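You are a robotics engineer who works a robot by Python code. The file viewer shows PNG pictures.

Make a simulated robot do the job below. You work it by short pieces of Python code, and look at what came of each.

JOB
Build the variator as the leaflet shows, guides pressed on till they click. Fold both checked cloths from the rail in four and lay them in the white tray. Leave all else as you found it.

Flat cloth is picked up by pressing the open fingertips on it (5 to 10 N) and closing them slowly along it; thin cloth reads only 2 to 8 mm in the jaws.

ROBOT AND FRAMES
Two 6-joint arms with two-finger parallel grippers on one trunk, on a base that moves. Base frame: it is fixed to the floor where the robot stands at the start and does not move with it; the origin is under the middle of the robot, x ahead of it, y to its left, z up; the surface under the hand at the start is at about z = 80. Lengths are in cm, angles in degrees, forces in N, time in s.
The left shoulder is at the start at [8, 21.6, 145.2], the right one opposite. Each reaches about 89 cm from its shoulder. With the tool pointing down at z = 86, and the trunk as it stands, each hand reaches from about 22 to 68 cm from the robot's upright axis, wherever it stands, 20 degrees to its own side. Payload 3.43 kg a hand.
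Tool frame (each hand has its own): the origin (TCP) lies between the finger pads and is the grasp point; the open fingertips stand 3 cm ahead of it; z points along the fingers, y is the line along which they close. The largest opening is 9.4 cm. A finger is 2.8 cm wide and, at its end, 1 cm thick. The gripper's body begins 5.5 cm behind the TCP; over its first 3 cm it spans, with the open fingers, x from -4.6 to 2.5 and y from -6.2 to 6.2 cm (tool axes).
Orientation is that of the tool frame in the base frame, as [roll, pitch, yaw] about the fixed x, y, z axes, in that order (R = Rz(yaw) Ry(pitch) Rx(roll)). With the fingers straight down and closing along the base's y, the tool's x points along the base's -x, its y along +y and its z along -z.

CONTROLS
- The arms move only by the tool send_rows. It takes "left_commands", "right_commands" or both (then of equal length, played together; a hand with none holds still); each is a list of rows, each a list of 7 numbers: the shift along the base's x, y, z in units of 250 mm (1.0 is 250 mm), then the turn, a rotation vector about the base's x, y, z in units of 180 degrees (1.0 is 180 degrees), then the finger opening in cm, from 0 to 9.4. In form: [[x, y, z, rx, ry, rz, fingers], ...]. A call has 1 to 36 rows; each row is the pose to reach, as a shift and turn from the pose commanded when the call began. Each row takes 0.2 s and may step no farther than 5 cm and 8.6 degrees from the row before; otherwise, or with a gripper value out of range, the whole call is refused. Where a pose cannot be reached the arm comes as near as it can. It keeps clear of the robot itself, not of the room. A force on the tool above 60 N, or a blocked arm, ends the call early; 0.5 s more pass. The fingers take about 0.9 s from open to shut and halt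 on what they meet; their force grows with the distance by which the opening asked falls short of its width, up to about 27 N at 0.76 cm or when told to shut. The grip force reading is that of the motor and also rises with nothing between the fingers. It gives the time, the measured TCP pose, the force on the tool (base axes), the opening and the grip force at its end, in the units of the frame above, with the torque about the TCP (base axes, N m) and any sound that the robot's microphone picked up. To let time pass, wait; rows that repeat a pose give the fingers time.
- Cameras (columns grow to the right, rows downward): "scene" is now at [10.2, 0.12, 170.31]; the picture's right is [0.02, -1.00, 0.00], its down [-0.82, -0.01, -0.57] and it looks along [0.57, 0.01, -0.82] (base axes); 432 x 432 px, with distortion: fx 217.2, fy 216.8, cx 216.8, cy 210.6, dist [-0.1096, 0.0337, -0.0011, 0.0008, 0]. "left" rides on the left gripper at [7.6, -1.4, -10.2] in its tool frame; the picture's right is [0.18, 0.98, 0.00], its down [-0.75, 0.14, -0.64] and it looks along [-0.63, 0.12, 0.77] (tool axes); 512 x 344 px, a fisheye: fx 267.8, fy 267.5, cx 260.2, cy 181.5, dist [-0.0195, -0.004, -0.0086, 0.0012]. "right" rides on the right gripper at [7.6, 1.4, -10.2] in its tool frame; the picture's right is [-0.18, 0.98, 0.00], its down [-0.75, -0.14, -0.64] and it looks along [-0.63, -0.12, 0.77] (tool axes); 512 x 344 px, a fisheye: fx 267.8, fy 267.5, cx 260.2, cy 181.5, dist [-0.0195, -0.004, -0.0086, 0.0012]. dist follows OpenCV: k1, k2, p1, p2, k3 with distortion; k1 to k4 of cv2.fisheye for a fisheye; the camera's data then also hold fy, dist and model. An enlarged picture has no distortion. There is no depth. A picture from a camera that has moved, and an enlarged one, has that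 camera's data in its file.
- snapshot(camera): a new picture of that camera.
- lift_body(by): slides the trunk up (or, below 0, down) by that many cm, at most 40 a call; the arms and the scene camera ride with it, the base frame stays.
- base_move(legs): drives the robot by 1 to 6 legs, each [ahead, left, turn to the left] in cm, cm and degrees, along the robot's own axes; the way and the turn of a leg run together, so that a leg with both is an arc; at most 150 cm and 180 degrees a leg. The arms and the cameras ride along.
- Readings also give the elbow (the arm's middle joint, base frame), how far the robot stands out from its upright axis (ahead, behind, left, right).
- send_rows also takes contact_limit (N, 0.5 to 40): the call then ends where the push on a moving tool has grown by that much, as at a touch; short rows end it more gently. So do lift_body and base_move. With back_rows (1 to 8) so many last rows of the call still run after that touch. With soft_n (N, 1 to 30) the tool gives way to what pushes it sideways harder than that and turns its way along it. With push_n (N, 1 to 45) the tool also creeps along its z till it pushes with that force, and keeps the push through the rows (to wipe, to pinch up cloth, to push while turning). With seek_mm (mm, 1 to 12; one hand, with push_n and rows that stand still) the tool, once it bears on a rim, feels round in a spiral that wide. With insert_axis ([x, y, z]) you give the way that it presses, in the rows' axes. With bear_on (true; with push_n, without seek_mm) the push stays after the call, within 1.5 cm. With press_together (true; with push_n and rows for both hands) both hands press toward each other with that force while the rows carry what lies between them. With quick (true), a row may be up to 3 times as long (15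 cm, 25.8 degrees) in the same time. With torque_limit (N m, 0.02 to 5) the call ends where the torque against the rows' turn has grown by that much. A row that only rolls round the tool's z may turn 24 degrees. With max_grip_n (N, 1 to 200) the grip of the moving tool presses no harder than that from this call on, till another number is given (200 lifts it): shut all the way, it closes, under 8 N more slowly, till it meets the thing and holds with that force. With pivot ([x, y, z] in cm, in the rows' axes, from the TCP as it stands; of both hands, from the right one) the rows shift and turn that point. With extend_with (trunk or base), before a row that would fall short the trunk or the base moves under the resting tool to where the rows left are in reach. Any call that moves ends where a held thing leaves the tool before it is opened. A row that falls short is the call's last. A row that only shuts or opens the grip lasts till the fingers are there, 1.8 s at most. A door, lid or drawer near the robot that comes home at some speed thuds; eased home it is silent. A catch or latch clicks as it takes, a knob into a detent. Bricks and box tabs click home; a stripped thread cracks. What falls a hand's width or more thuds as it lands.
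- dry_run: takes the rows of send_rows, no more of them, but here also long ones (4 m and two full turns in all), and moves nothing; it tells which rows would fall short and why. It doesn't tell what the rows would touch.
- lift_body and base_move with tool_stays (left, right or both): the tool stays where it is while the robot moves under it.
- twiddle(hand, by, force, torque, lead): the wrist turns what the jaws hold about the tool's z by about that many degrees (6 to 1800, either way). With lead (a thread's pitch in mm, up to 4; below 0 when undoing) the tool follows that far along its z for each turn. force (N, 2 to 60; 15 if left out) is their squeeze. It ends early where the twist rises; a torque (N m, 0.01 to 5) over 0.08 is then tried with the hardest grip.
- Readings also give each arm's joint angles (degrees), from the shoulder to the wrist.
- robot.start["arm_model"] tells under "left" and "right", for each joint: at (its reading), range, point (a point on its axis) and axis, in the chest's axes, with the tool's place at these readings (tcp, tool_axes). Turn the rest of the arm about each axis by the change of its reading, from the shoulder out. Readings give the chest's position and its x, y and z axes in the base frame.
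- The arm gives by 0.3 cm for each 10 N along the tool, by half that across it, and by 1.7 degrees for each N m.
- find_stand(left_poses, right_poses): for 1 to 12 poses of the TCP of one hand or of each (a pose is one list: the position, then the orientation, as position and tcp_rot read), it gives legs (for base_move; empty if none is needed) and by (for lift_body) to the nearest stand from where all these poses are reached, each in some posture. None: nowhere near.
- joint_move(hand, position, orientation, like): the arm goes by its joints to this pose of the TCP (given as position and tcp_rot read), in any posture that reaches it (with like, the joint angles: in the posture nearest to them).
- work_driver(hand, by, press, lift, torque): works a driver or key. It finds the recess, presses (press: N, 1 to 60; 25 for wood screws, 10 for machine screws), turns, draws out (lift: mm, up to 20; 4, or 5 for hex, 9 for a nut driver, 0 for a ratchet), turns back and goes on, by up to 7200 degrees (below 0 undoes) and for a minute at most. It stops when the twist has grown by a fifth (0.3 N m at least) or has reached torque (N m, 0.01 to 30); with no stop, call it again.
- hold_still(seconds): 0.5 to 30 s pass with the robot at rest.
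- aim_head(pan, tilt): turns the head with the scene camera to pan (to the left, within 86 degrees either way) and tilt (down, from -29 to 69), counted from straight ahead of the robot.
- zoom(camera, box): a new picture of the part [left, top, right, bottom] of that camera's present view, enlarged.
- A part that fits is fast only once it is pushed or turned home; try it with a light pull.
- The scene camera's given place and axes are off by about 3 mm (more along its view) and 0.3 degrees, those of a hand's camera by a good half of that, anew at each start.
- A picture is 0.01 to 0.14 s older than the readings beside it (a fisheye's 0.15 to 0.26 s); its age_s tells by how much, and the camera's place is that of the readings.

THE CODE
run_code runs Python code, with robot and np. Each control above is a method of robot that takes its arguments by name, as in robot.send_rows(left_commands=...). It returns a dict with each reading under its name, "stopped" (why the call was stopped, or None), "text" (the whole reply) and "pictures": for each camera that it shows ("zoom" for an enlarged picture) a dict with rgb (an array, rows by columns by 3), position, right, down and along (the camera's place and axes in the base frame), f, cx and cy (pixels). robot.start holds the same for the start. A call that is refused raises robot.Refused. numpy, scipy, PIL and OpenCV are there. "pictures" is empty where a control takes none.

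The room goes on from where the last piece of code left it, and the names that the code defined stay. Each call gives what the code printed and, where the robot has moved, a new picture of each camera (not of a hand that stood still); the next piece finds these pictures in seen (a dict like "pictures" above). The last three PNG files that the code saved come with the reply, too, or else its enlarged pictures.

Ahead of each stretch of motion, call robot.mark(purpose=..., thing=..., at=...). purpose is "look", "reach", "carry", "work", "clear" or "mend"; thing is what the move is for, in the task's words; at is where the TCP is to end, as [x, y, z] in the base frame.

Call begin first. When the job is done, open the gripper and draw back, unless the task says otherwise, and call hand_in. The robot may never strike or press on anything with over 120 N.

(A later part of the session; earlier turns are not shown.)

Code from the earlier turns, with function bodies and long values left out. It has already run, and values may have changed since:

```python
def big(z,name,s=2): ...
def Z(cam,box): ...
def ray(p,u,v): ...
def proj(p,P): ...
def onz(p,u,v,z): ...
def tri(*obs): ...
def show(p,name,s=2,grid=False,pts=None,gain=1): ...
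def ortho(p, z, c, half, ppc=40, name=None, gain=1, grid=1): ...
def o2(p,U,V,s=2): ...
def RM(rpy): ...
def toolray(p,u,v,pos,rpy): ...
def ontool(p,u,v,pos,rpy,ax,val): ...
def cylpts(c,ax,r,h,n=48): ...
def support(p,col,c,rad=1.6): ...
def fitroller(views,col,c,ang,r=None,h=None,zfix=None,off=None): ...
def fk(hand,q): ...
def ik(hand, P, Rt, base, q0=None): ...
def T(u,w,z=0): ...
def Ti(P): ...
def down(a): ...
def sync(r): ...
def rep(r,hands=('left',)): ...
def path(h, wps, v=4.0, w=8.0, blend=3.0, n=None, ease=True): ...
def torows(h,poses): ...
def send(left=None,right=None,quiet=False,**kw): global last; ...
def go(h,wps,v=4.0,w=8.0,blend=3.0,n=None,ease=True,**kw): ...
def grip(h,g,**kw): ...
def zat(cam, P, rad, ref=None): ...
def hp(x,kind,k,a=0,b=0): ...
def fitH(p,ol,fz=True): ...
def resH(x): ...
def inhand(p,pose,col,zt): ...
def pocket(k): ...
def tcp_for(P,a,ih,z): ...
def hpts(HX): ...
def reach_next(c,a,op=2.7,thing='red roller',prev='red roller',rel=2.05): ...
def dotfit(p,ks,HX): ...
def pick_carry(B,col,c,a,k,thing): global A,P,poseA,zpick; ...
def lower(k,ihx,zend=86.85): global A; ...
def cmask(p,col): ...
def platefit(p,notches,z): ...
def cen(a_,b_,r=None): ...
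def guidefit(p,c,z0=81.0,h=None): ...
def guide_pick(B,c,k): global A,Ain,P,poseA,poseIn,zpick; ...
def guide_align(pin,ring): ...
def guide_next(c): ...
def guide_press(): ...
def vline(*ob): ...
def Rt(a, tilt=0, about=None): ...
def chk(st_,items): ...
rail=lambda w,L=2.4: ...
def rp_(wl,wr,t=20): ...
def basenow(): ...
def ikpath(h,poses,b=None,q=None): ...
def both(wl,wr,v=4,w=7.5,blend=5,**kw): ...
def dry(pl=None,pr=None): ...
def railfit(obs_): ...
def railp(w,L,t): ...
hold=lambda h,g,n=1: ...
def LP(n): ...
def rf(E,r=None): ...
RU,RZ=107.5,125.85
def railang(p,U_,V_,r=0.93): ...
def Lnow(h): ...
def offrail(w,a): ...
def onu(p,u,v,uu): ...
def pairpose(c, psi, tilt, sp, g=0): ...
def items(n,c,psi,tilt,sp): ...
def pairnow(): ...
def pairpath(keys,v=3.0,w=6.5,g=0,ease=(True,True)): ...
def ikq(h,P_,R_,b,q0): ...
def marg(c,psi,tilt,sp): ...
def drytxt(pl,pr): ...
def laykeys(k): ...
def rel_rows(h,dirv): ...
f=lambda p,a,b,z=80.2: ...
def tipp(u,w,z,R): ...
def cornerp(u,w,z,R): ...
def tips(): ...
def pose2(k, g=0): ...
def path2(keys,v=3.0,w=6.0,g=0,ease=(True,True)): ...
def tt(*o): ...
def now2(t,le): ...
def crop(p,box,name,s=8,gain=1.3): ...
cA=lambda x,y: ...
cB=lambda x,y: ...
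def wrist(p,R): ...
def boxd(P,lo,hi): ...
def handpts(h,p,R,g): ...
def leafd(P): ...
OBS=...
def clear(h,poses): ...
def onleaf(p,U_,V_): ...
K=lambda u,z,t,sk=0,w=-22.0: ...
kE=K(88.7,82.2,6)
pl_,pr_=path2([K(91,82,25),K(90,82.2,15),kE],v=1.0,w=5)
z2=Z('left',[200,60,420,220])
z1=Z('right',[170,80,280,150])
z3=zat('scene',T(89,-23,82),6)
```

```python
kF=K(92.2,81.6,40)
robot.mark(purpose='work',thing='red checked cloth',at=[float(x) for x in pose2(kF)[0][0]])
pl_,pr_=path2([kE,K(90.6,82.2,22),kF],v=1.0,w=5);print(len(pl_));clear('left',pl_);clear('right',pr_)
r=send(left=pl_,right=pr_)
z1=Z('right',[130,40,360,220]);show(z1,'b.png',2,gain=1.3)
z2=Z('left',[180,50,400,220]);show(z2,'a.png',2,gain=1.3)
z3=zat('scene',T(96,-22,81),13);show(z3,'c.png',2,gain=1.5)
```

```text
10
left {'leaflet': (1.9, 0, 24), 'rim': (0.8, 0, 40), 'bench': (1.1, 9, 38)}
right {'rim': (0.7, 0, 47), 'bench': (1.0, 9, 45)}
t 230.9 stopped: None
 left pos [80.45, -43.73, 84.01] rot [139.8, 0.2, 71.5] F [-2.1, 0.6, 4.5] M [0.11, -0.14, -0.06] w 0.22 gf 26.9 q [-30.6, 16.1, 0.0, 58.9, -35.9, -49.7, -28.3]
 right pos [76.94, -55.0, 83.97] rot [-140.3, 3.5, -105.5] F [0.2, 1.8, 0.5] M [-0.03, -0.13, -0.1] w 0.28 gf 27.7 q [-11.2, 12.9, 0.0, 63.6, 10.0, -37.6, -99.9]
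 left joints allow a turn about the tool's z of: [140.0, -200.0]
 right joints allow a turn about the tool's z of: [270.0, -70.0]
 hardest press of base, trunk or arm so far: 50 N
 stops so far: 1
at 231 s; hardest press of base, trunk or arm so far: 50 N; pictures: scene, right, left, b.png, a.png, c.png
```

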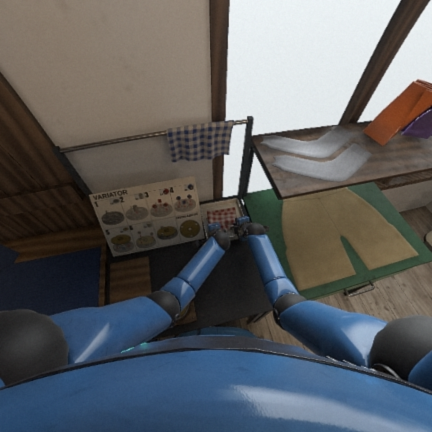

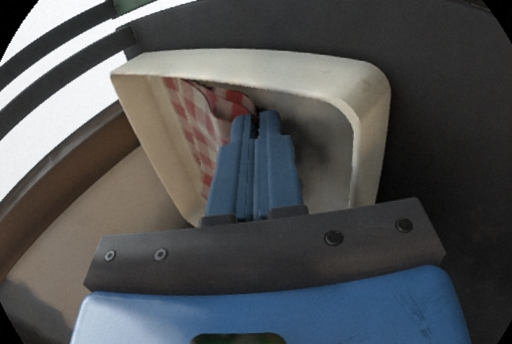

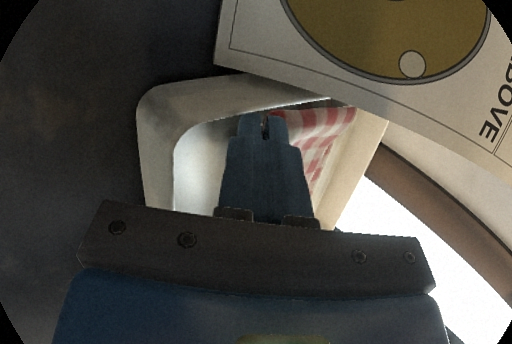

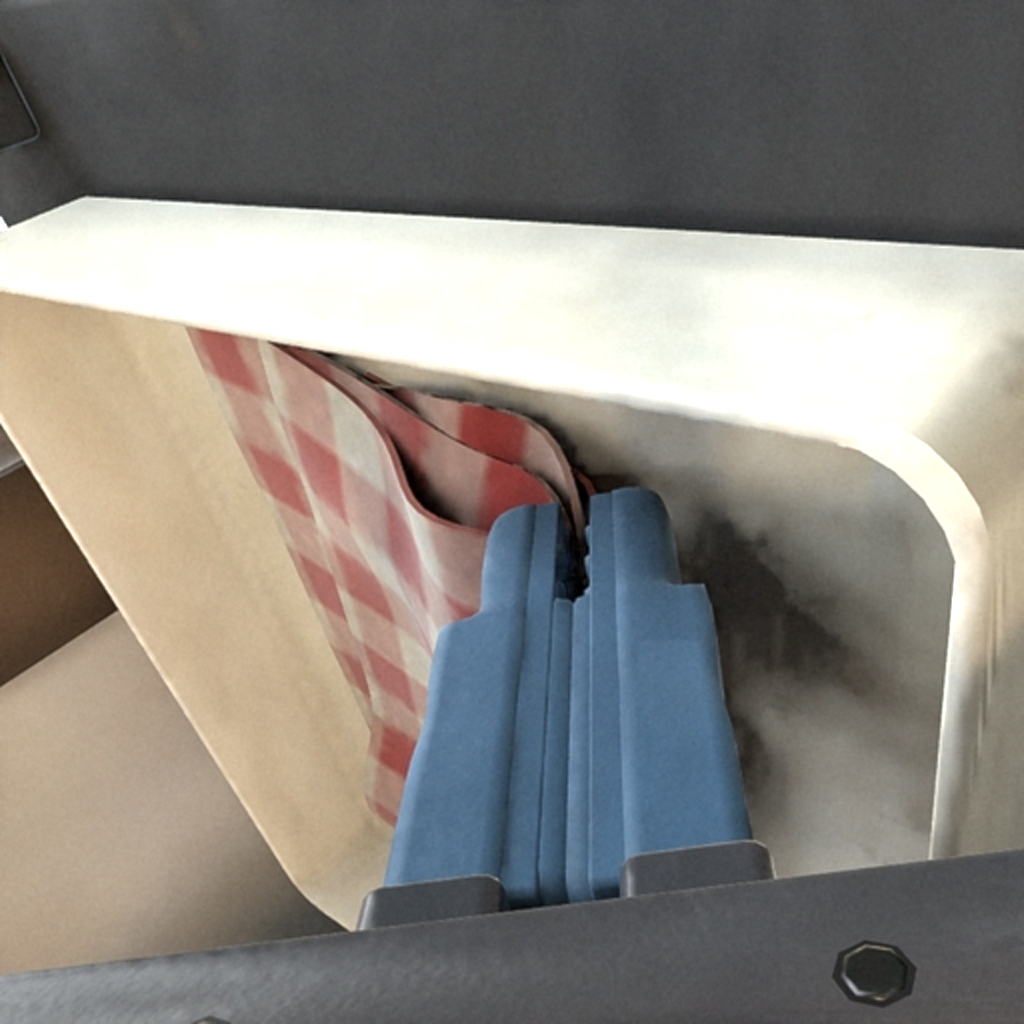

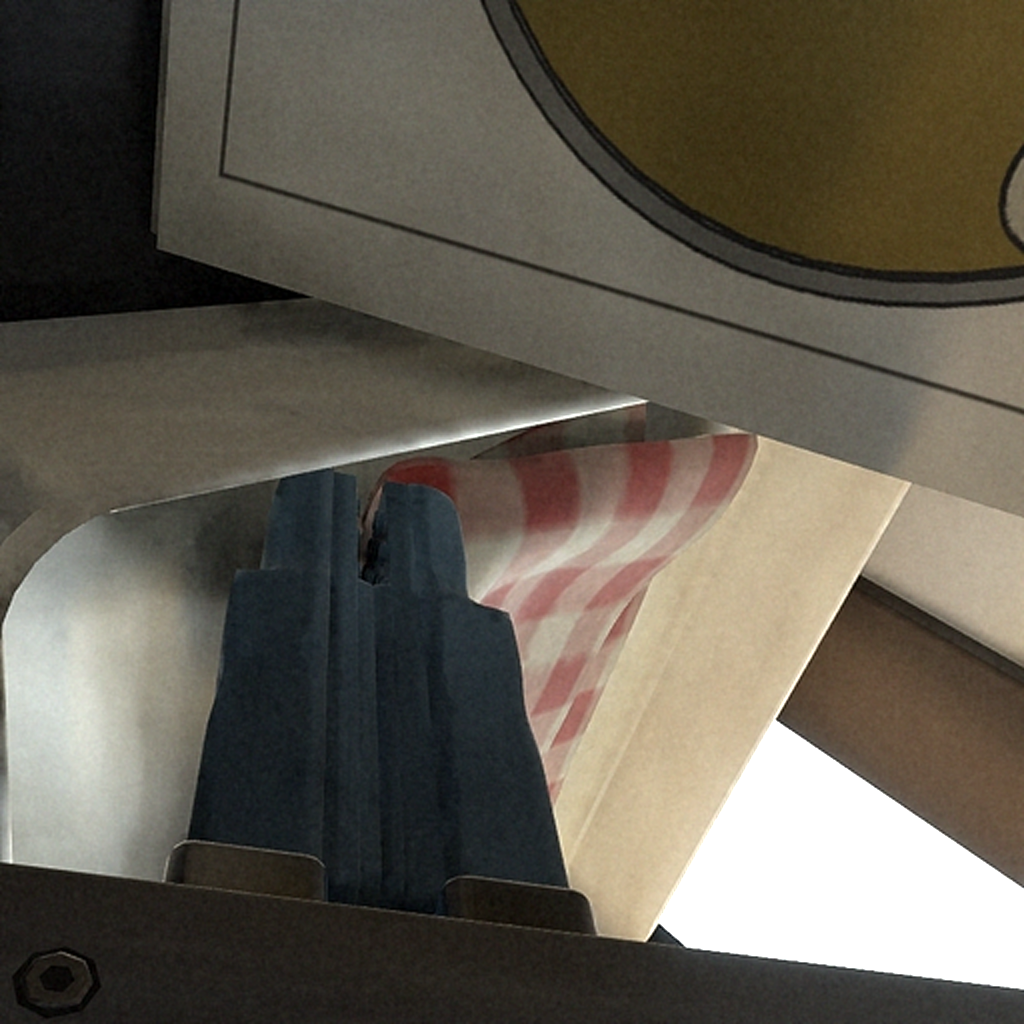

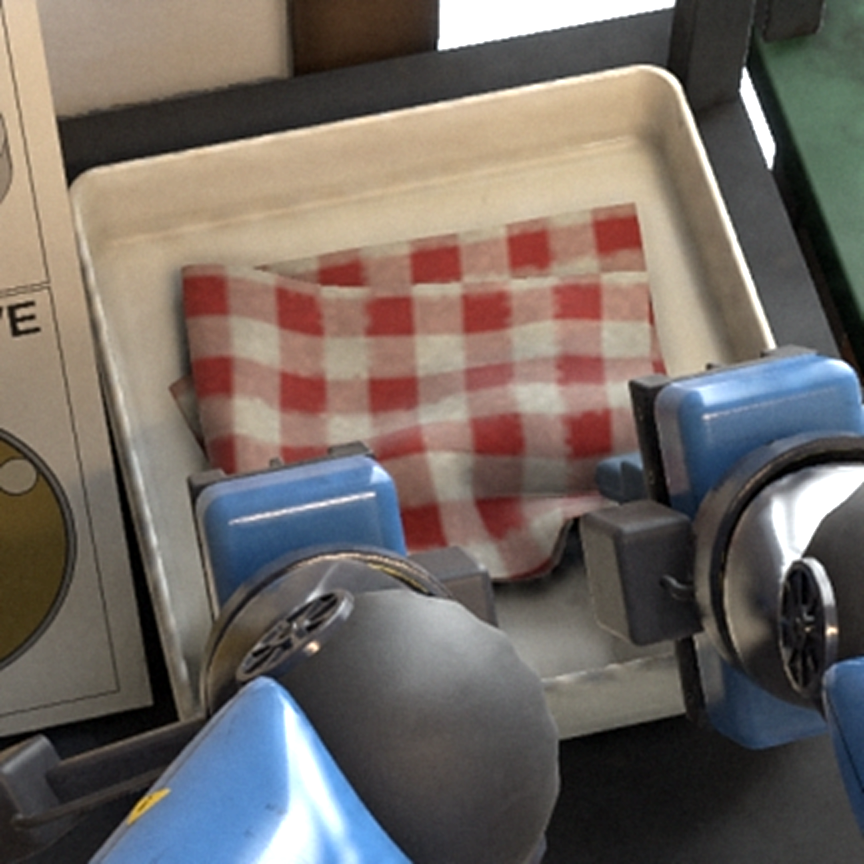

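```python
kG=K(87,92,38)
robot.mark(purpose='clear',thing='red checked cloth',at=[float(x) for x in pose2(kG)[0][0]])
ks=[K(92.3,81.85,40),K(92.3,82.05,40),K(91.9,82.6,40),K(91.0,83.6,40),K(89.6,85.6,39.5),K(88.2,88.3,39),K(87.3,90.8,38.3),kG]
gs=[2.0,2.0,2.0,2.0,2.4,3,3.7,3.7]
pl_=[pose2(k,g)[0] for k,g in zip(ks,gs)];pr_=[pose2(k,g)[1] for k,g in zip(ks,gs)];clear('left',pl_);clear('right',pr_)
r=send(left=pl_,right=pr_)
z1=zat('right',T(96,-23,81),11);show(z1,'b.png',2,gain=1.2)
z2=zat('left',T(96,-22,81),11);show(z2,'a.png',2,gain=1.2)
z3=zat('scene',T(96,-22,81),13);show(z3,'c.png',2,gain=1.5)
```

```text
left {'leaflet': (2.7, 2, 52), 'rim': (0.8, 2, 41), 'bench': (0.7, 0, 38)}
right {'rim': (0.8, 2, 34), 'bench': (0.6, 0, 45)}
t 233.4 stopped: None
 left pos [75.6, -42.03, 94.25] rot [142.0, -0.1, 71.6] F [0.0, -1.5, -1.1] M [0.17, -0.17, 0.0] w 3.72 gf 0.0 q [-35.1, 7.3, 0.0, 90.6, -29.0, -73.0, -38.8]
 right pos [72.02, -53.34, 94.34] rot [-142.0, 3.3, -105.7] F [-0.4, 1.7, -0.4] M [-0.2, 0.09, -0.02] w 3.68 gf 0.0 q [-11.0, 2.1, 0.0, 97.0, 6.8, -61.5, -95.5]
 left joints allow a turn about the tool's z of: [130.0, -210.0]
 right joints allow a turn about the tool's z of: [260.0, -70.0]
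 hardest press of base, trunk or arm so far: 50 N
 stops so far: 1
at 233 s; hardest press of base, trunk or arm so far: 50 N; pictures: scene, right, left, b.png, a.png, c.png
```

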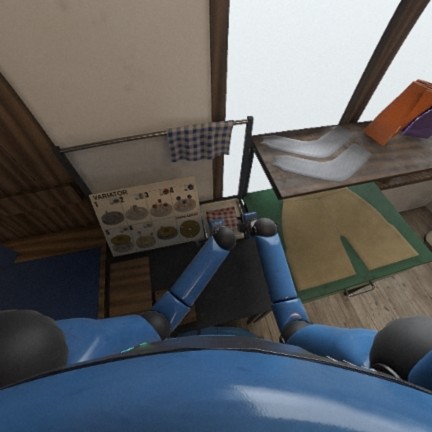

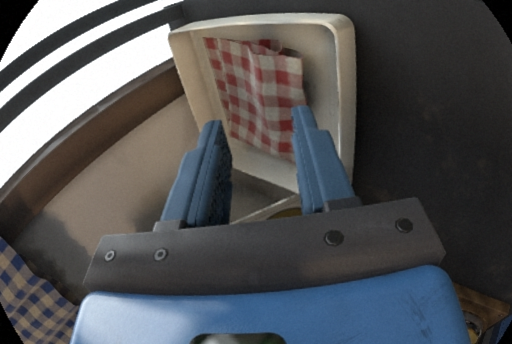

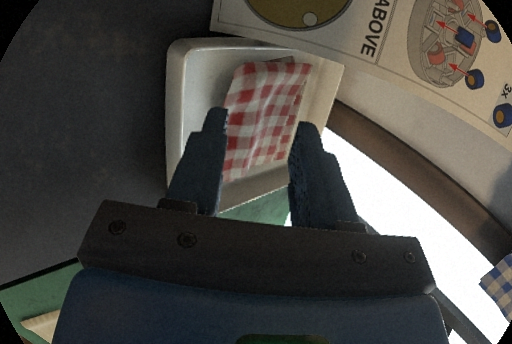

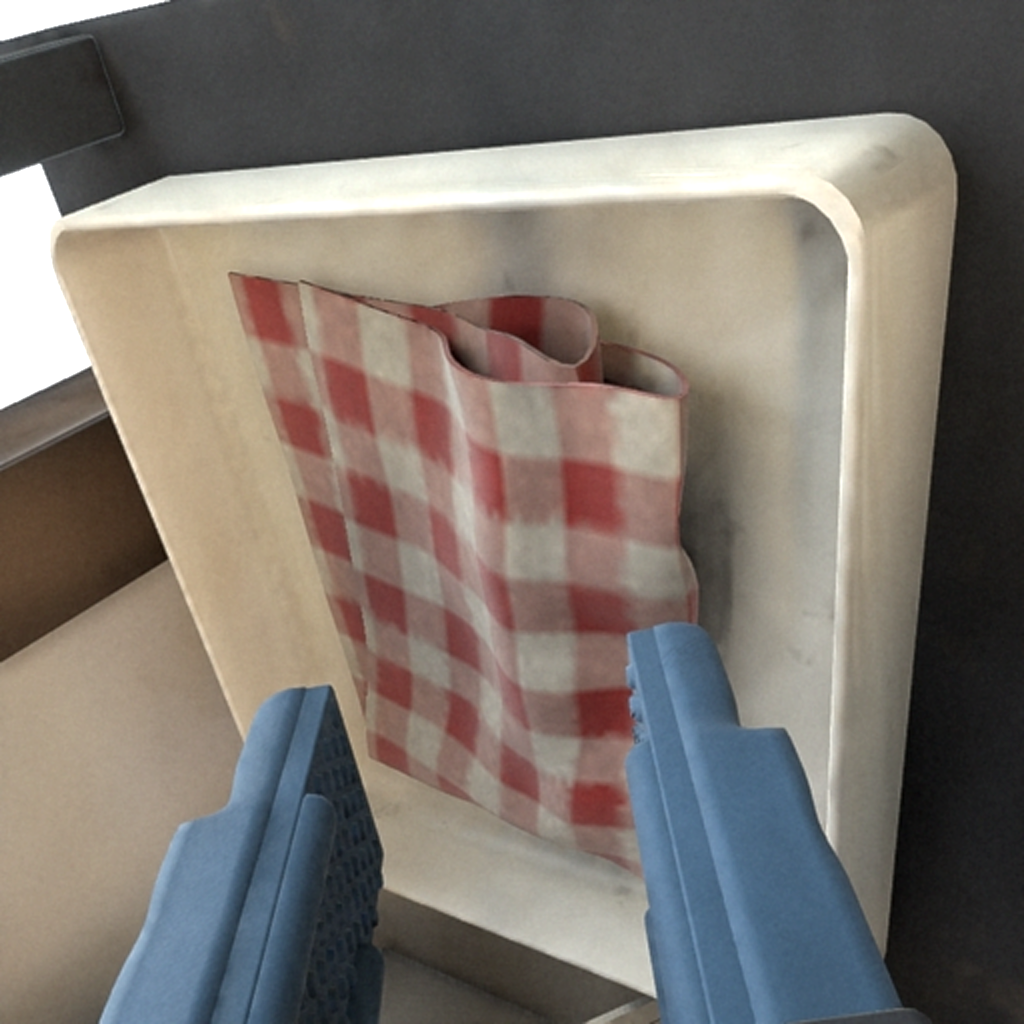

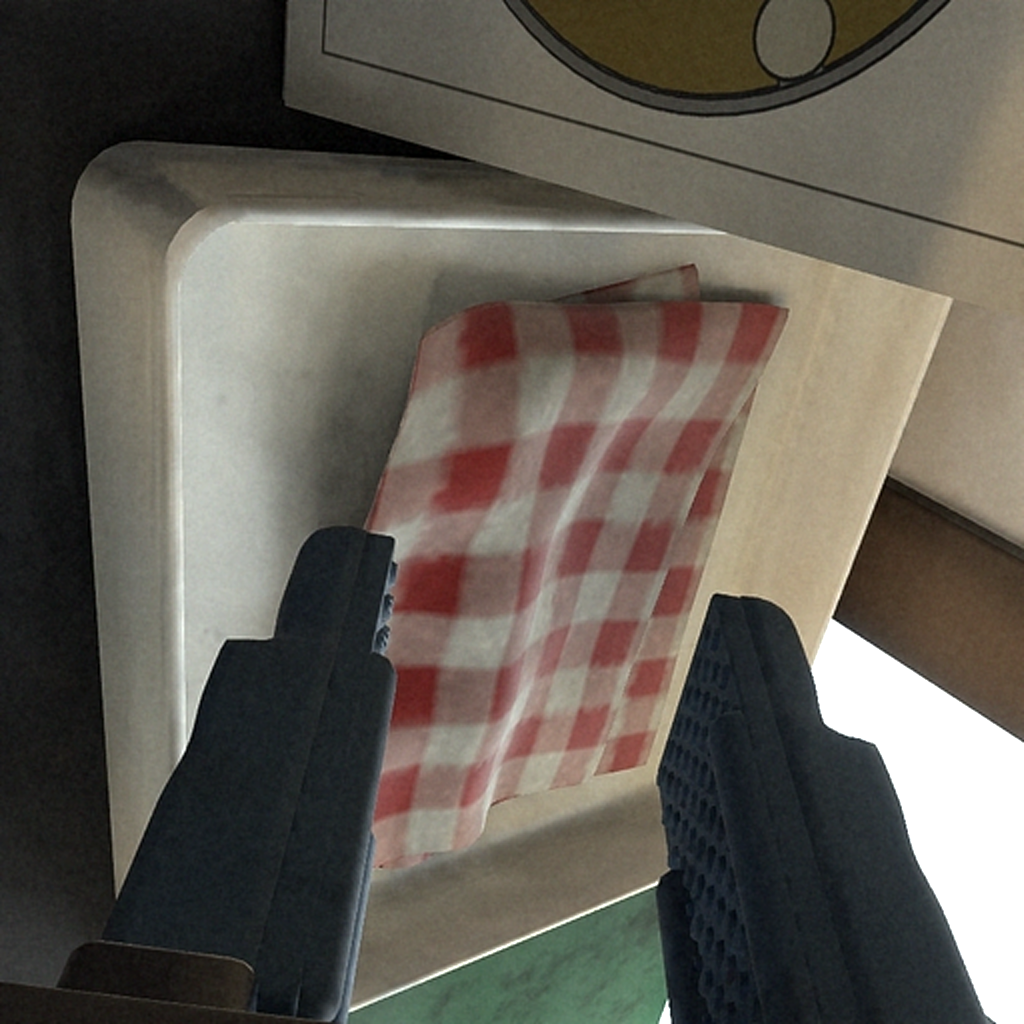

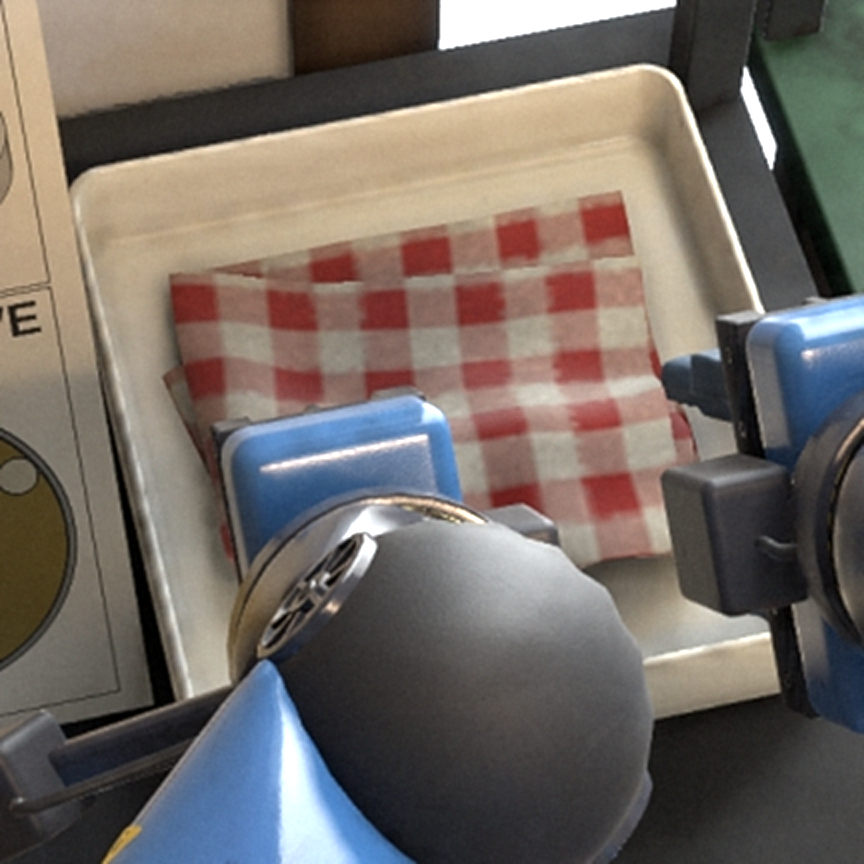

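```python
print('top inner corner',tt(o2(z1,230,273),o2(z2,645,765),o2(z3,620,191)))
print('top outer corner',tt(o2(z1,301,281),o2(z2,594,775),o2(z3,637,256)))
print('bottom outer',f(z1,366,297,80.4))
print('top crease end',tt(o2(z1,371,758),o2(z2,788,308),o2(z3,171,274)),'bottom crease end',tt(o2(z2,694,265),o2(z3,164,377)))
print('outer fold right',tt(o2(z1,685,396),o2(z3,671,553)))
print('fold left',tt(o2(z2,425,335),o2(z3,228,555)))
for q in [(480,378),(445,335),(597,325),(565,366),(604,345)]:
    o_,d_=ray(*o2(z1,*q));o_=Ti(o_);d_=Ti(d_);print(q,[np.round(o_+d_*(w-o_[1])/d_[1],1) for w in (-29.2,-29.8)])
zz=zat('right',T(95,-29.5,81),5.5);show(zz,'b.png',2,gain=1.2)
```

```text
top inner corner (array([103.88, -30.41,  80.26]), [0.176, 0.148, 0.298])
top outer corner (array([101.44, -30.2 ,  80.18]), [0.149, 0.149, 0.236])
bottom outer [ 99.1  -30.07  80.4 ]
top crease end (array([103.82, -15.58,  80.59]), [0.143, 0.066, 0.199]) bottom crease end (array([ 99.74, -14.5 ,  80.85]), [0.048, 0.048])
outer fold right (array([ 90.8 , -28.1 ,  80.08]), [0.024, 0.024])
fold left (array([ 91.82, -15.19,  82.36]), [0.528, 0.528])
(480, 378) [array([ 94.2, -29.2,  82.5]), array([ 92.9, -29.8,  84. ])]
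(445, 335) [array([ 97.1, -29.2,  80.2]), array([ 95.5, -29.8,  81.9])]
(597, 325) [array([ 93.3, -29.2,  79.4]), array([ 92.1, -29.8,  81.2])]
(565, 366) [array([ 92.6, -29.2,  81.7]), array([ 91.4, -29.8,  83.3])]
(604, 345) [array([ 92.4, -29.2,  80.5]), array([ 91.2, -29.8,  82.2])]
at 233 s; hardest press of base, trunk or arm so far: 50 N; pictures: b.png
```

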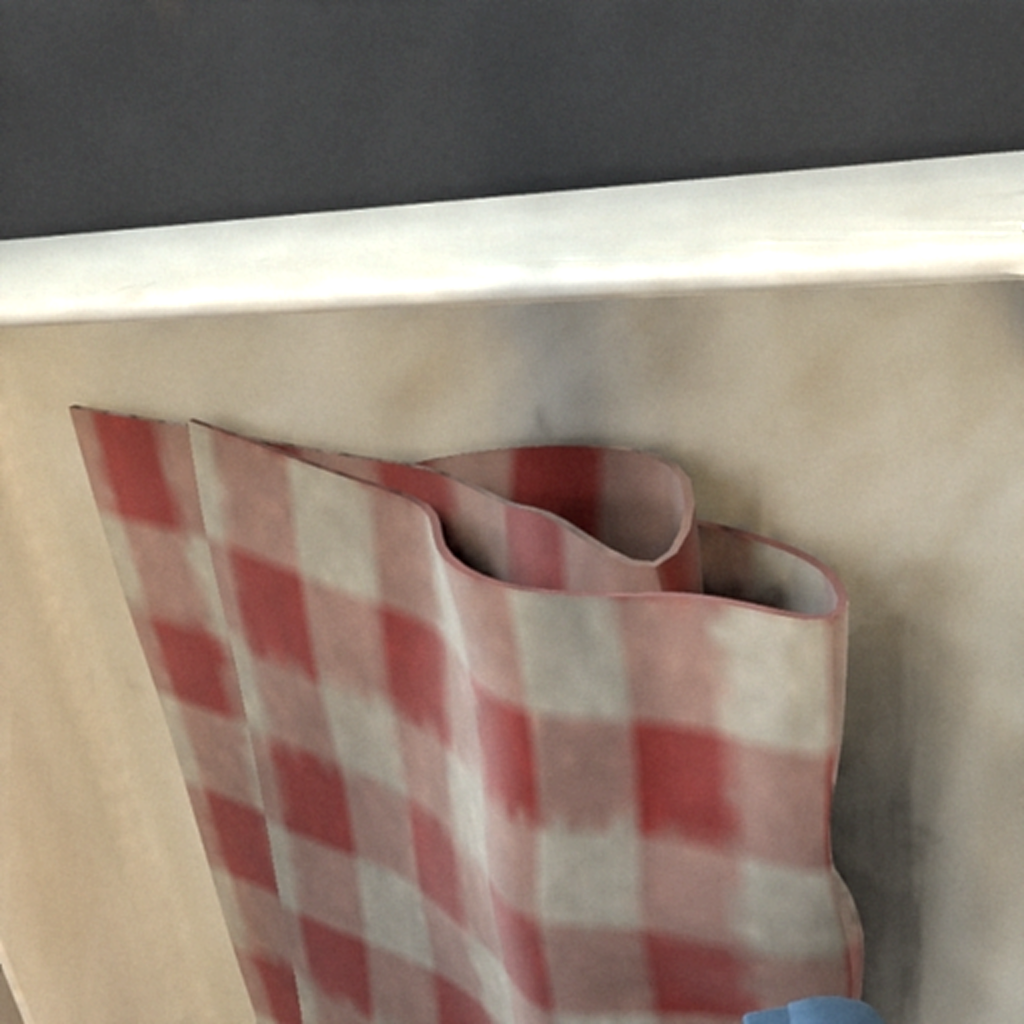

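```python
za=zat('right',T(99.5,-30,80.6),2.8);show(za,'a.png',2,gain=1.3)
zb=zat('right',T(92.8,-29.3,81),3.2);show(zb,'b.png',2,gain=1.3)
zc=zat('scene',T(95,-28,81),7);show(zc,'c.png',2,gain=1.6)
print('bottom inner cells',[f(zz,*q,80.5) for q in [(420,464),(517,448),(600,447)]])
print('bottom outer',[f(zz,*q,80.35) for q in [(700,522),(760,535),(293,445)]])
```

```text
bottom inner cells [array([ 96.89, -29.9 ,  80.5 ]), array([ 95.18, -30.09,  80.5 ]), array([ 93.86, -30.1 ,  80.5 ])]
bottom outer [array([ 92.59, -29.22,  80.35]), array([ 91.73, -29.09,  80.35]), array([ 99.33, -30.08,  80.35])]
at 233 s; hardest press of base, trunk or arm so far: 50 N; pictures: a.png, b.png, c.png
```

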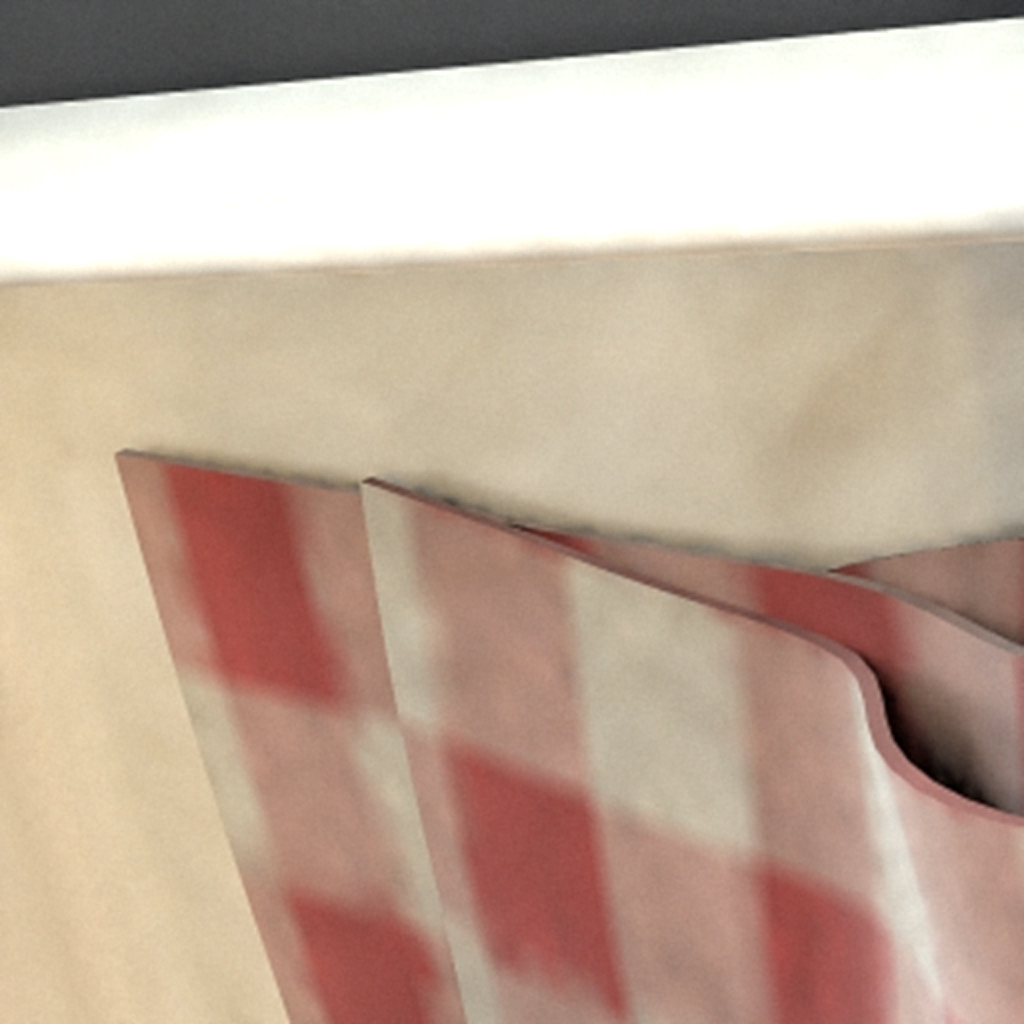

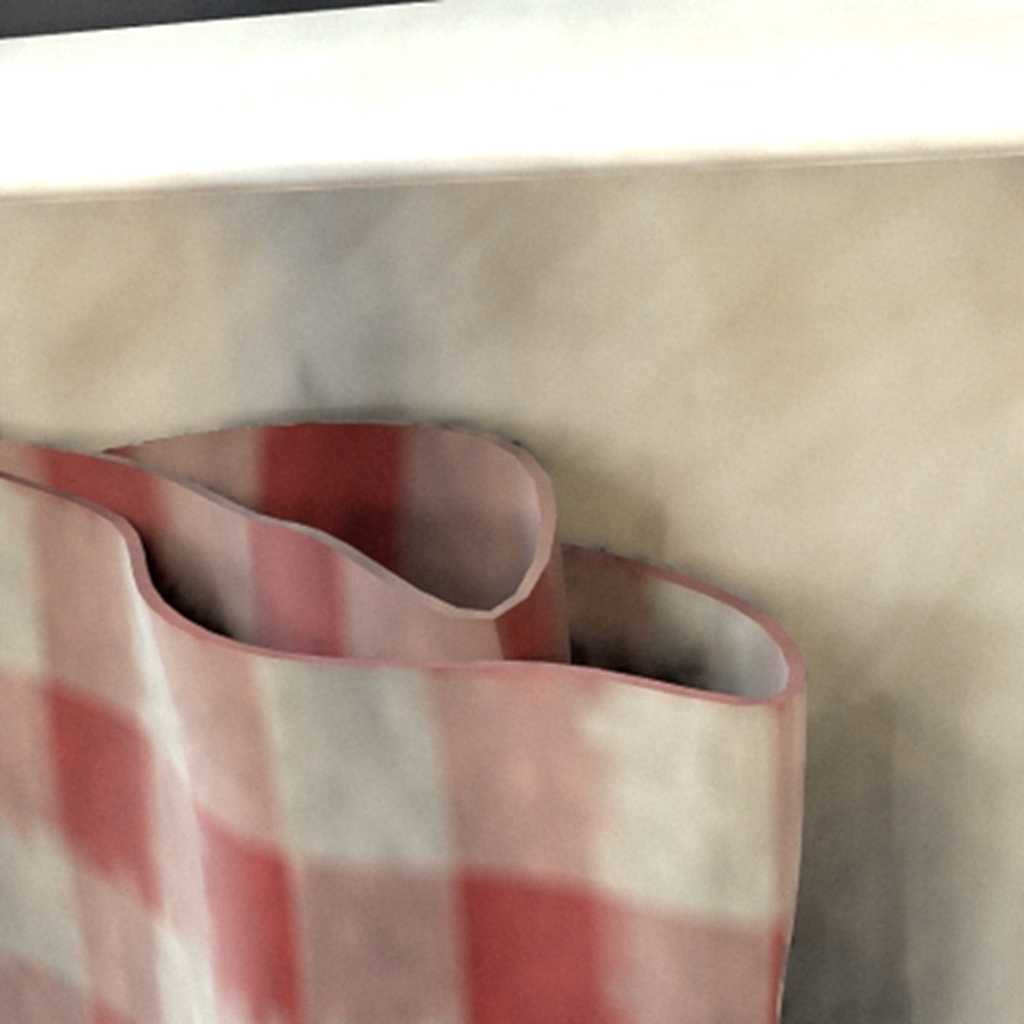

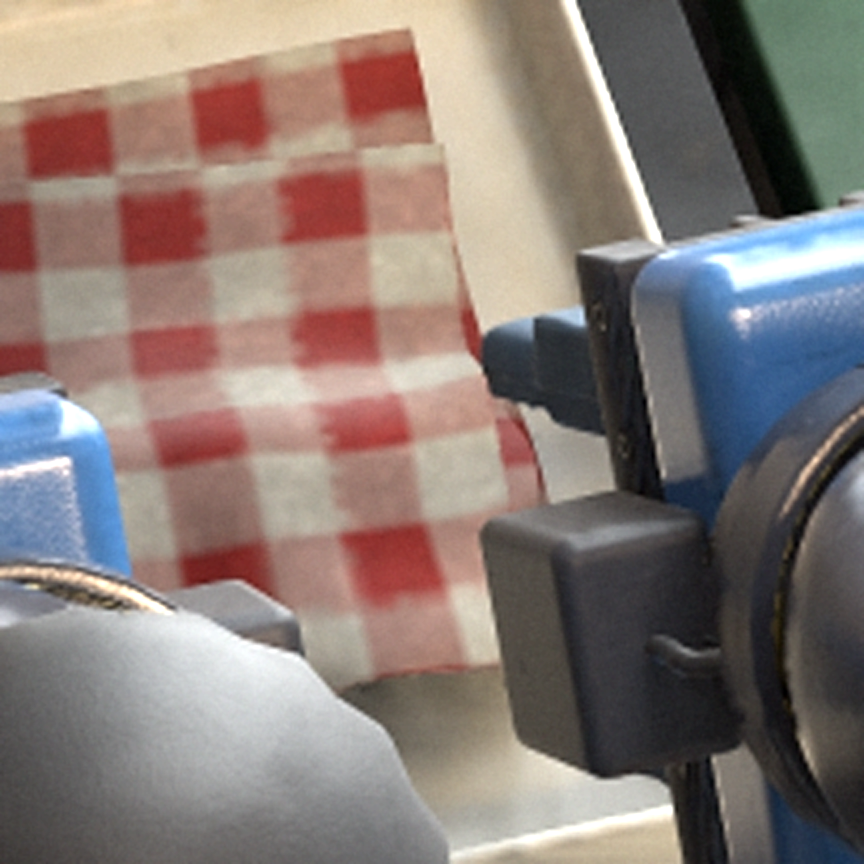

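```python
sb=zat('scene',T(107,-16,120),15);show(sb,'a.png',2,gain=1.5)
sc=zat('scene',T(107.5,-25,124),4.5);show(sc,'b.png',2,gain=1.5)
sd=zat('scene',T(107.5,-7,124),4.5);show(sd,'c.png',2,gain=1.5)
```

```text
at 233 s; hardest press of base, trunk or arm so far: 50 N; pictures: a.png, b.png, c.png
```

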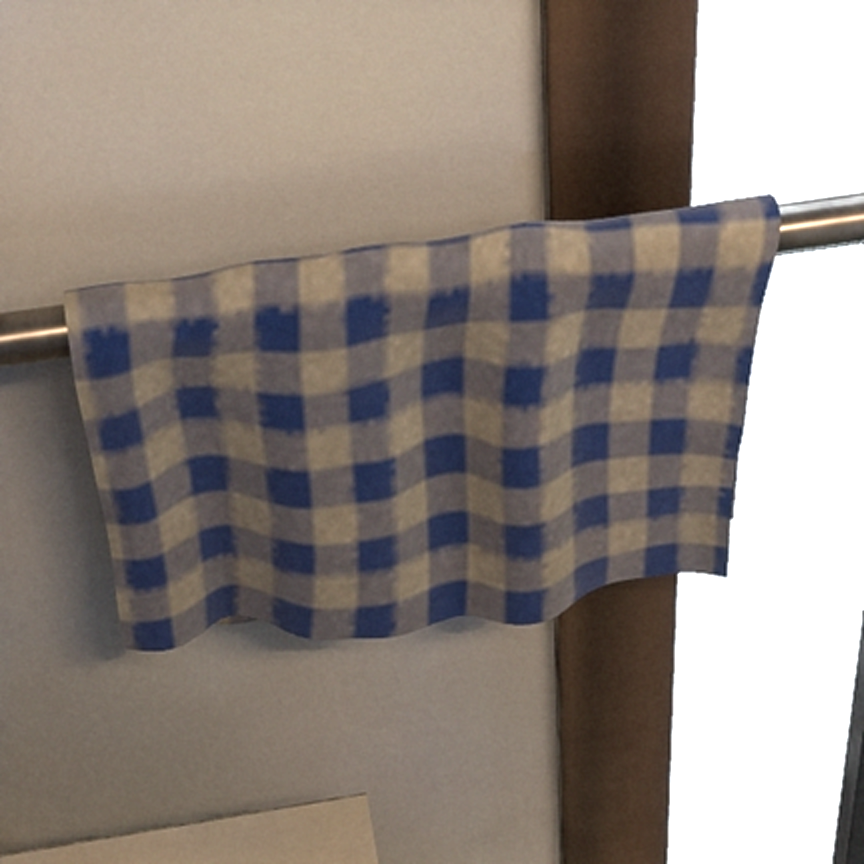

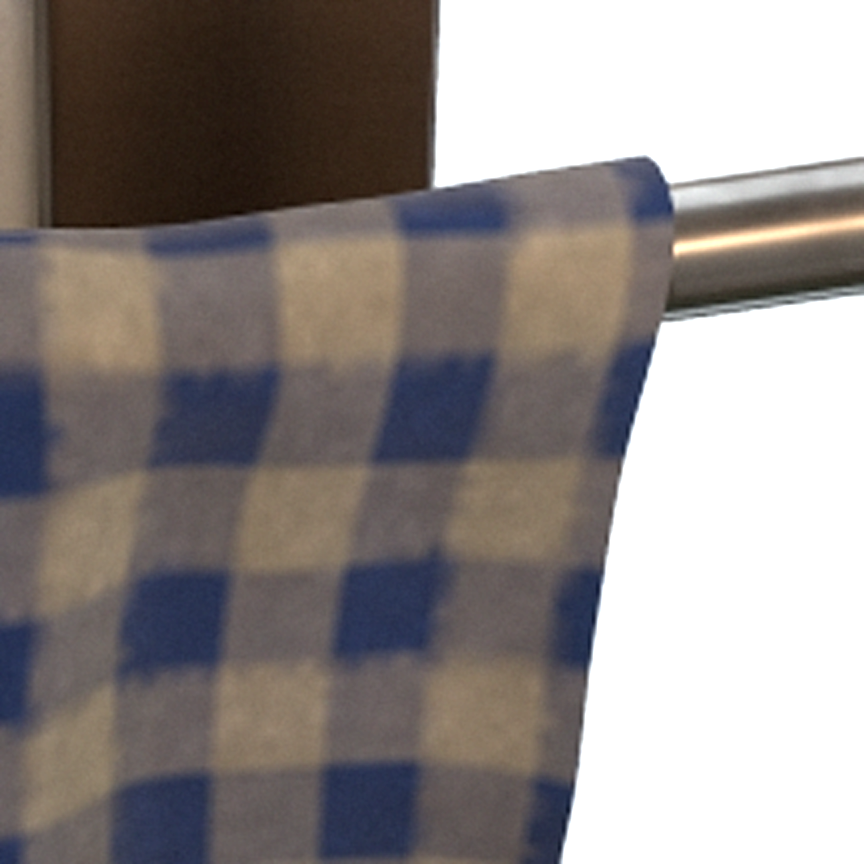

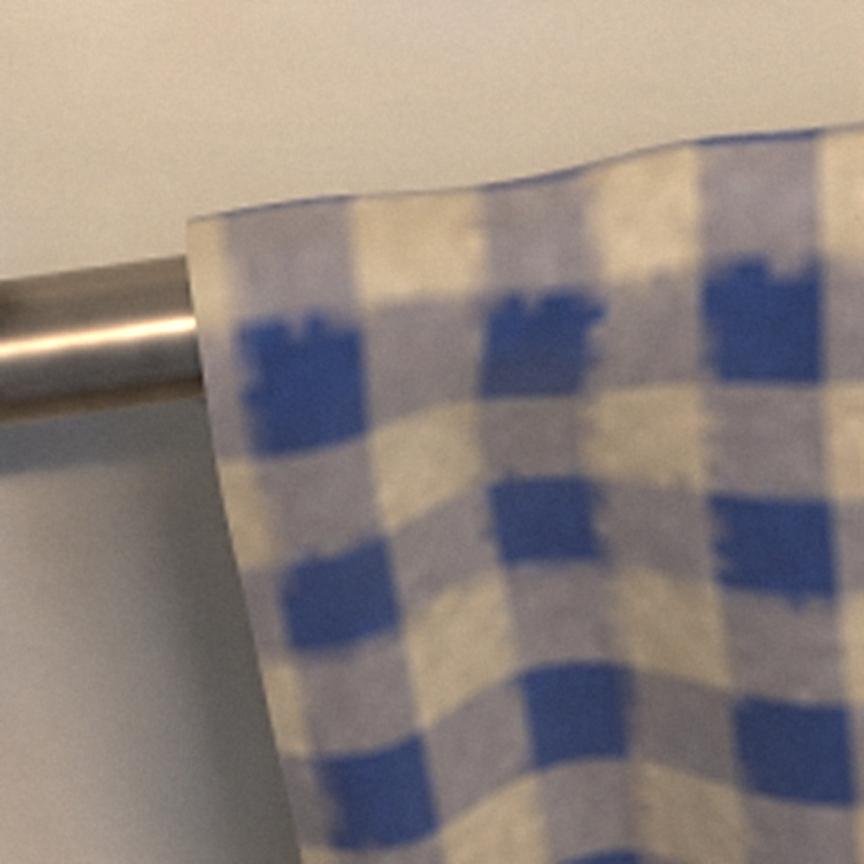

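```python
print('left edge',railang(sd,200,320),'right edge',railang(sc,668,250))
print('mid right',railang(sc,560,229),'9/10 left',railang(sd,340,318))
OBS['rail']=lambda P:np.hypot(P[:,0]-RU,P[:,2]-RZ)-0.95
```

```text
left edge (47.1, array([106.82,  -4.59, 126.48])) right edge (41.9, array([106.88, -27.73, 126.54]))
mid right (14.0, array([107.28, -26.47, 126.75])) 9/10 left (58.5, array([106.71,  -6.18, 126.34]))
at 233 s; hardest press of base, trunk or arm so far: 50 N; pictures: none, as the robot has not moved
```

```python
TB={'left':39,'right':53};WB={'left':-6.2,'right':-26.1};AB={'left':-90,'right':90}
rp=lambda h,L,g,dw=0:(railp(WB[h]+dw,L,TB[h]),Rt(AB[h],TB[h]),g)
wl=[(T(85,-9,108),Rt(-90,43),3.7),(T(89,-6.5,124),Rt(-90,45),3.7),(T(96.5,-6.2,132),Rt(-90,41),3.7),rp('left',5.5,3.7)]
wr=[(T(85,-22,108),Rt(90,45),3.7),(T(89,-24,123),Rt(90,52),3.7),(T(96,-26.1,130.5),Rt(90,53),3.7),rp('right',5.5,3.7)]
al,ar=both(wl,wr,v=4,w=7,blend=7);print(len(al),drytxt(al,ar));clear('left',al);clear('right',ar)
ikpath('left',al);ikpath('right',ar)
SPB=20.7
keysB=[[90,-16.2,128,0,50,SPB],[88,-15,109,22,29,SPB],[79,-15.5,97.5,52,9,SPB],[70.5,-14.5,95.5,88,0,SPB],[70.5,-16.5,93.8,88,-1,SPB],[70.25,-23.8,86.8,88,-11,SPB],[70,-30.3,81.1,88,-25,SPB]]
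bl,br=pairpath(keysB,v=4,w=8);print(len(bl));clear('left',bl);clear('right',br);ikpath('left',bl);ikpath('right',br)
def drylong(pl,pr):
    return drytxt(pl,pr)
print(drytxt([al[len(al)//2],al[-1]]+bl,[ar[len(ar)//2],ar[-1]]+br))
```

```text
14 left hand would fall short: row 11 (row 11: joint 5 at its end (1 is at the shoulder); short by 1.0 cm and 1.0 degrees; another posture of the arm reaches the last pose; with extend_with the robot looks for a place from which the rows are in reach)
left {'wall': (3.2, 13, 31), 'rail': (2.1, 13, 51)}
right {'shelf': (2.4, 3, 3), 'post': (4.1, 13, 51), 'wall': (4.2, 13, 38), 'rail': (2.1, 13, 37)}
left n 14 max err 0.4 q6 [-75, -79, -83, -87, -91, -96, -101, -106, -110, -114, -115, -114, -110, -108] last [ -10.   45.    0.  100.  -16. -108.  -76.]
right n 14 max err 0.0 q6 [-63, -67, -71, -74, -78, -82, -86, -89, -92, -94, -94, -92, -87, -84] last [-16.  42.   0.  96.  -1. -84. -89.]
22
left {'shelf': (4.0, 18, 0), 'rim': (3.9, 20, 47), 'bench': (0.8, 21, 31)}
right {'bench': (0.8, 21, 38)}
left n 22 max err 7.39 q6 [-114, -112, -109, -106, -104, -103, -103, -103, -104, -105, -106, -107, -109, -110, -110, -106, -101, -96, -85, -76, -76, -77] last [ -43.   50.    0.   12.  -12.  -77. -117.]
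right n 22 max err 0.97 q6 [-107, -106, -105, -105, -105, -107, -109, -110, -112, -113, -115, -115, -115, -115, -115, -110, -104, -99, -97, -96, -97, -97] last [ 14. -12.   0.  96.  22. -97. -29.]
left hand would fall short: row 22, 23, 24 (row 22: the arm is stretched; short by 3.2 cm and 5.0 degrees; no clear posture reaches the last pose from here; it does with the base 14.1 cm ahead and -14.1 to the left; with extend_with the robot looks for a place from which the rows are in reach)
right hand would fall short: row 14, 15, 16 (row 14: joint 5 at its end (1 is at the shoulder); short by 1.0 cm and 3.0 degrees; another posture of the arm reaches the last pose; with extend_with the robot looks for a place from which the rows are in reach)
at 233 s; hardest press of base, trunk or arm so far: 50 N; pictures: scene
```

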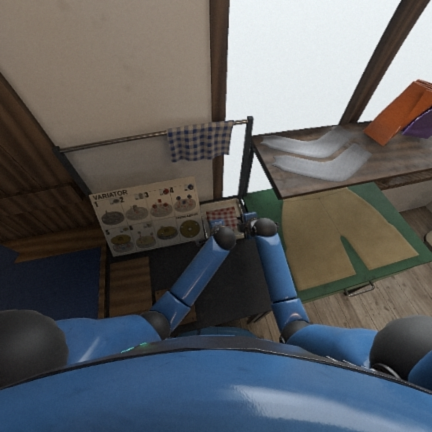

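```python
b0=basenow();print(b0)
def fe(psi): 
    s,c=np.sin(np.radians(psi)),np.cos(np.radians(psi));return np.array([c,-s]),np.array([s,c])
def laykeys(psi,C,t0=0,t1=-22):
    fv,ev=fe(psi);C=np.array(C,float)
    q=lambda d,z,t:[*(C+fv*d),z,psi,t,SPB]
    return [q(-9.3,95.3,t0),q(-7.3,93.8,t0-1),q(0,86.8,(t0+t1)/2),q(6.5,81.1,t1)]
def reach(pl,pr,ql=None,qr=None):
    out=[]
    for h,ps_,q in (('left',pl,[-30,10,0,90,0,-90,-45]),('right',pr,[-10,0,0,90,0,-90,-80])):
        q=np.array(q,float);E=[];Q=[]
        for p,R,g in ps_:
            q,e=ik(h,p,R,b0,q);E.append(e);Q.append(q)
        Q=np.array(Q);out.append((round(max(E),1),int(Q[:,5].min()),int(Q[:,3].min())))
    return out
for psi in (0,20,40,55,70,80):
  for C in ((68,-19),(70,-18),(71,-21),(69,-16)):
    ks=laykeys(psi,C);P=[pairpose(k[:3],*k[3:]) for k in ks]
    fv,ev=fe(psi);cor=np.array([np.array(C)+fv*a+ev*b for a in (-7.5,7.5) for b in (-12.5,12.5)])
    print(psi,C,reach([p[0] for p in P],[p[1] for p in P]),np.round(cor.min(0)),np.round(cor.max(0)))
```

```text
(29.82, -15.01, np.float64(-32.087983918474116), 145.21)
0 (68, -19) [(0.0, -114, 66), (0.0, -113, 54)] [ 60. -32.] [76. -6.]
0 (70, -18) [(0.0, -114, 63), (0.0, -114, 47)] [ 62. -30.] [78. -6.]
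0 (71, -21) [(0.0, -114, 55), (0.0, -114, 42)] [ 64. -34.] [78. -8.]
0 (69, -16) [(0.0, -113, 68), (0.0, -113, 51)] [ 62. -28.] [76. -4.]
20 (68, -19) [(0.0, -114, 49), (0.0, -111, 67)] [ 57. -33.] [79. -5.]
20 (70, -18) [(0.0, -114, 44), (0.0, -113, 61)] [ 59. -32.] [81. -4.]
20 (71, -21) [(0.0, -114, 28), (0.0, -113, 57)] [ 60. -35.] [82. -7.]
20 (69, -16) [(0.0, -114, 52), (0.0, -112, 65)] [ 58. -30.] [80. -2.]
40 (68, -19) [(0.0, -114, 19), (0.0, -111, 79)] [ 54. -33.] [82. -5.]
40 (70, -18) [(0.5, -114, 12), (0.0, -112, 75)] [ 56. -32.] [84. -4.]
40 (71, -21) [(2.3, -114, 12), (0.0, -112, 71)] [ 57. -35.] [85. -7.]
40 (69, -16) [(0.0, -114, 32), (0.0, -112, 78)] [ 55. -30.] [83. -2.]
55 (68, -19) [(1.5, -114, 12), (0.0, -112, 87)] [ 53. -32.] [83. -6.]
55 (70, -18) [(2.0, -114, 12), (0.0, -113, 84)] [ 55. -31.] [85. -5.]
55 (71, -21) [(3.9, -114, 12), (0.0, -113, 80)] [ 56. -34.] [86. -8.]
55 (69, -16) [(0.6, -114, 12), (0.0, -113, 86)] [ 54. -29.] [84. -3.]
70 (68, -19) [(2.5, -114, 12), (0.0, -113, 94)] [ 54. -30.] [82. -8.]
70 (70, -18) [(2.9, -113, 12), (0.0, -114, 92)] [ 56. -29.] [84. -7.]
70 (71, -21) [(4.9, -113, 12), (0.0, -114, 89)] [ 57. -32.] [ 85. -10.]
70 (69, -16) [(1.5, -114, 12), (0.0, -114, 94)] [ 55. -27.] [83. -5.]
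80 (68, -19) [(3.0, -113, 12), (0.0, -114, 99)] [ 54. -29.] [82. -9.]
80 (70, -18) [(3.2, -113, 12), (0.0, -114, 97)] [ 56. -28.] [84. -8.]
80 (71, -21) [(5.3, -111, 12), (0.0, -114, 94)] [ 57. -31.] [ 85. -11.]
80 (69, -16) [(1.8, -113, 12), (0.0, -114, 99)] [ 55. -26.] [83. -6.]
at 233 s; hardest press of base, trunk or arm so far: 50 N; pictures: none, as the robot has not moved
```

```python
wl=[(T(85,-9,108),Rt(-90,43),3.7),(T(89,-6.5,124),Rt(-90,49),3.7),(T(96.5,-6.2,131.5),Rt(-90,45),3.7),rp('left',5.5,3.7)]
wr=[(T(84,-21,108),Rt(90,45),3.7),(T(89,-23,123),Rt(90,52),3.7),(T(96,-26.1,130.5),Rt(90,53),3.7),rp('right',5.5,3.7)]
al,ar=both(wl,wr,v=4,w=7,blend=7);print(len(al),drytxt(al,ar));clear('left',al);clear('right',ar)
for psi1,C in ((0,(69,-18)),(-12,(69,-18)),(0,(71,-18))):
    ks=[[92,-16,128,0,50,SPB],[80,-15.5,110,psi1/2,33,SPB]]+laykeys(psi1,C,t0=8,t1=-22)
    bl,br=pairpath(ks,v=9,w=20)
    fv,ev=fe(psi1);C=np.array(C,float);psi2=psi1+90
    k2=[[*(C+fv*3),87,psi1+30,-5,17],[*C,85,psi2,0,13.5],[*C,80.3,psi2,0,13.5],[*C,92,psi2,0,13.5],[*(C+[4,-1]),98,psi2/2,8,13.5],[84,-20,98,0,22,13.5]]
    cl,cr=pairpath(k2,v=9,w=25,ease=(False,False))
    print(psi1,C,len(bl),len(cl));print(drytxt([al[7],al[-1]]+bl+cl,[ar[7],ar[-1]]+br+cr));clear('left',bl+cl);clear('right',br+cr)
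```

```text
14 every row is in reach
left {'wall': (3.2, 13, 31), 'rail': (2.1, 13, 51)}
right {'shelf': (3.5, 3, 3), 'post': (4.1, 13, 51), 'wall': (4.2, 13, 38), 'rail': (2.1, 13, 37)}
0 [ 69. -18.] 10 9
right hand would fall short: row 18, 19 (row 18: joint 5 at its end (1 is at the shoulder); short by 1.7 cm and 7.0 degrees; another posture of the arm reaches the last pose; with extend_with the robot looks for a place from which the rows are in reach)
left {'rim': (4.0, 9, 14), 'jig': (4.0, 7, 52), 'bench': (0.9, 9, 31)}
right {'shelf': (1.3, 18, 3), 'rim': (3.2, 9, 16), 'bench': (0.9, 9, 38)}
-12 [ 69. -18.] 10 8
left hand would fall short: row 7, 8 (row 7: joint 5 at its end (1 is at the shoulder); short by 4.4 cm and 5.0 degrees; another posture of the arm reaches the last pose; with extend_with the robot looks for a place from which the rows are in reach)
left {'jig': (3.6, 8, 54), 'bench': (0.9, 12, 30)}
right {'shelf': (1.3, 17, 3), 'rim': (3.0, 9, 6), 'bench': (0.9, 12, 30)}
0 [ 71. -18.] 10 9
right hand would fall short: row 18 (row 18: joint 5 at its end (1 is at the shoulder); short by 1.5 cm and 7.0 degrees; another posture of the arm reaches the last pose; with extend_with the robot looks for a place from which the rows are in reach)
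left {'leaflet': (5.5, 9, 14), 'rim': (3.8, 9, 14), 'jig': (4.5, 7, 54), 'bench': (0.9, 9, 31)}
right {'shelf': (1.3, 18, 3), 'rim': (3.0, 9, 6), 'bench': (0.9, 9, 38)}
at 233 s; hardest press of base, trunk or arm so far: 50 N; pictures: scene
```

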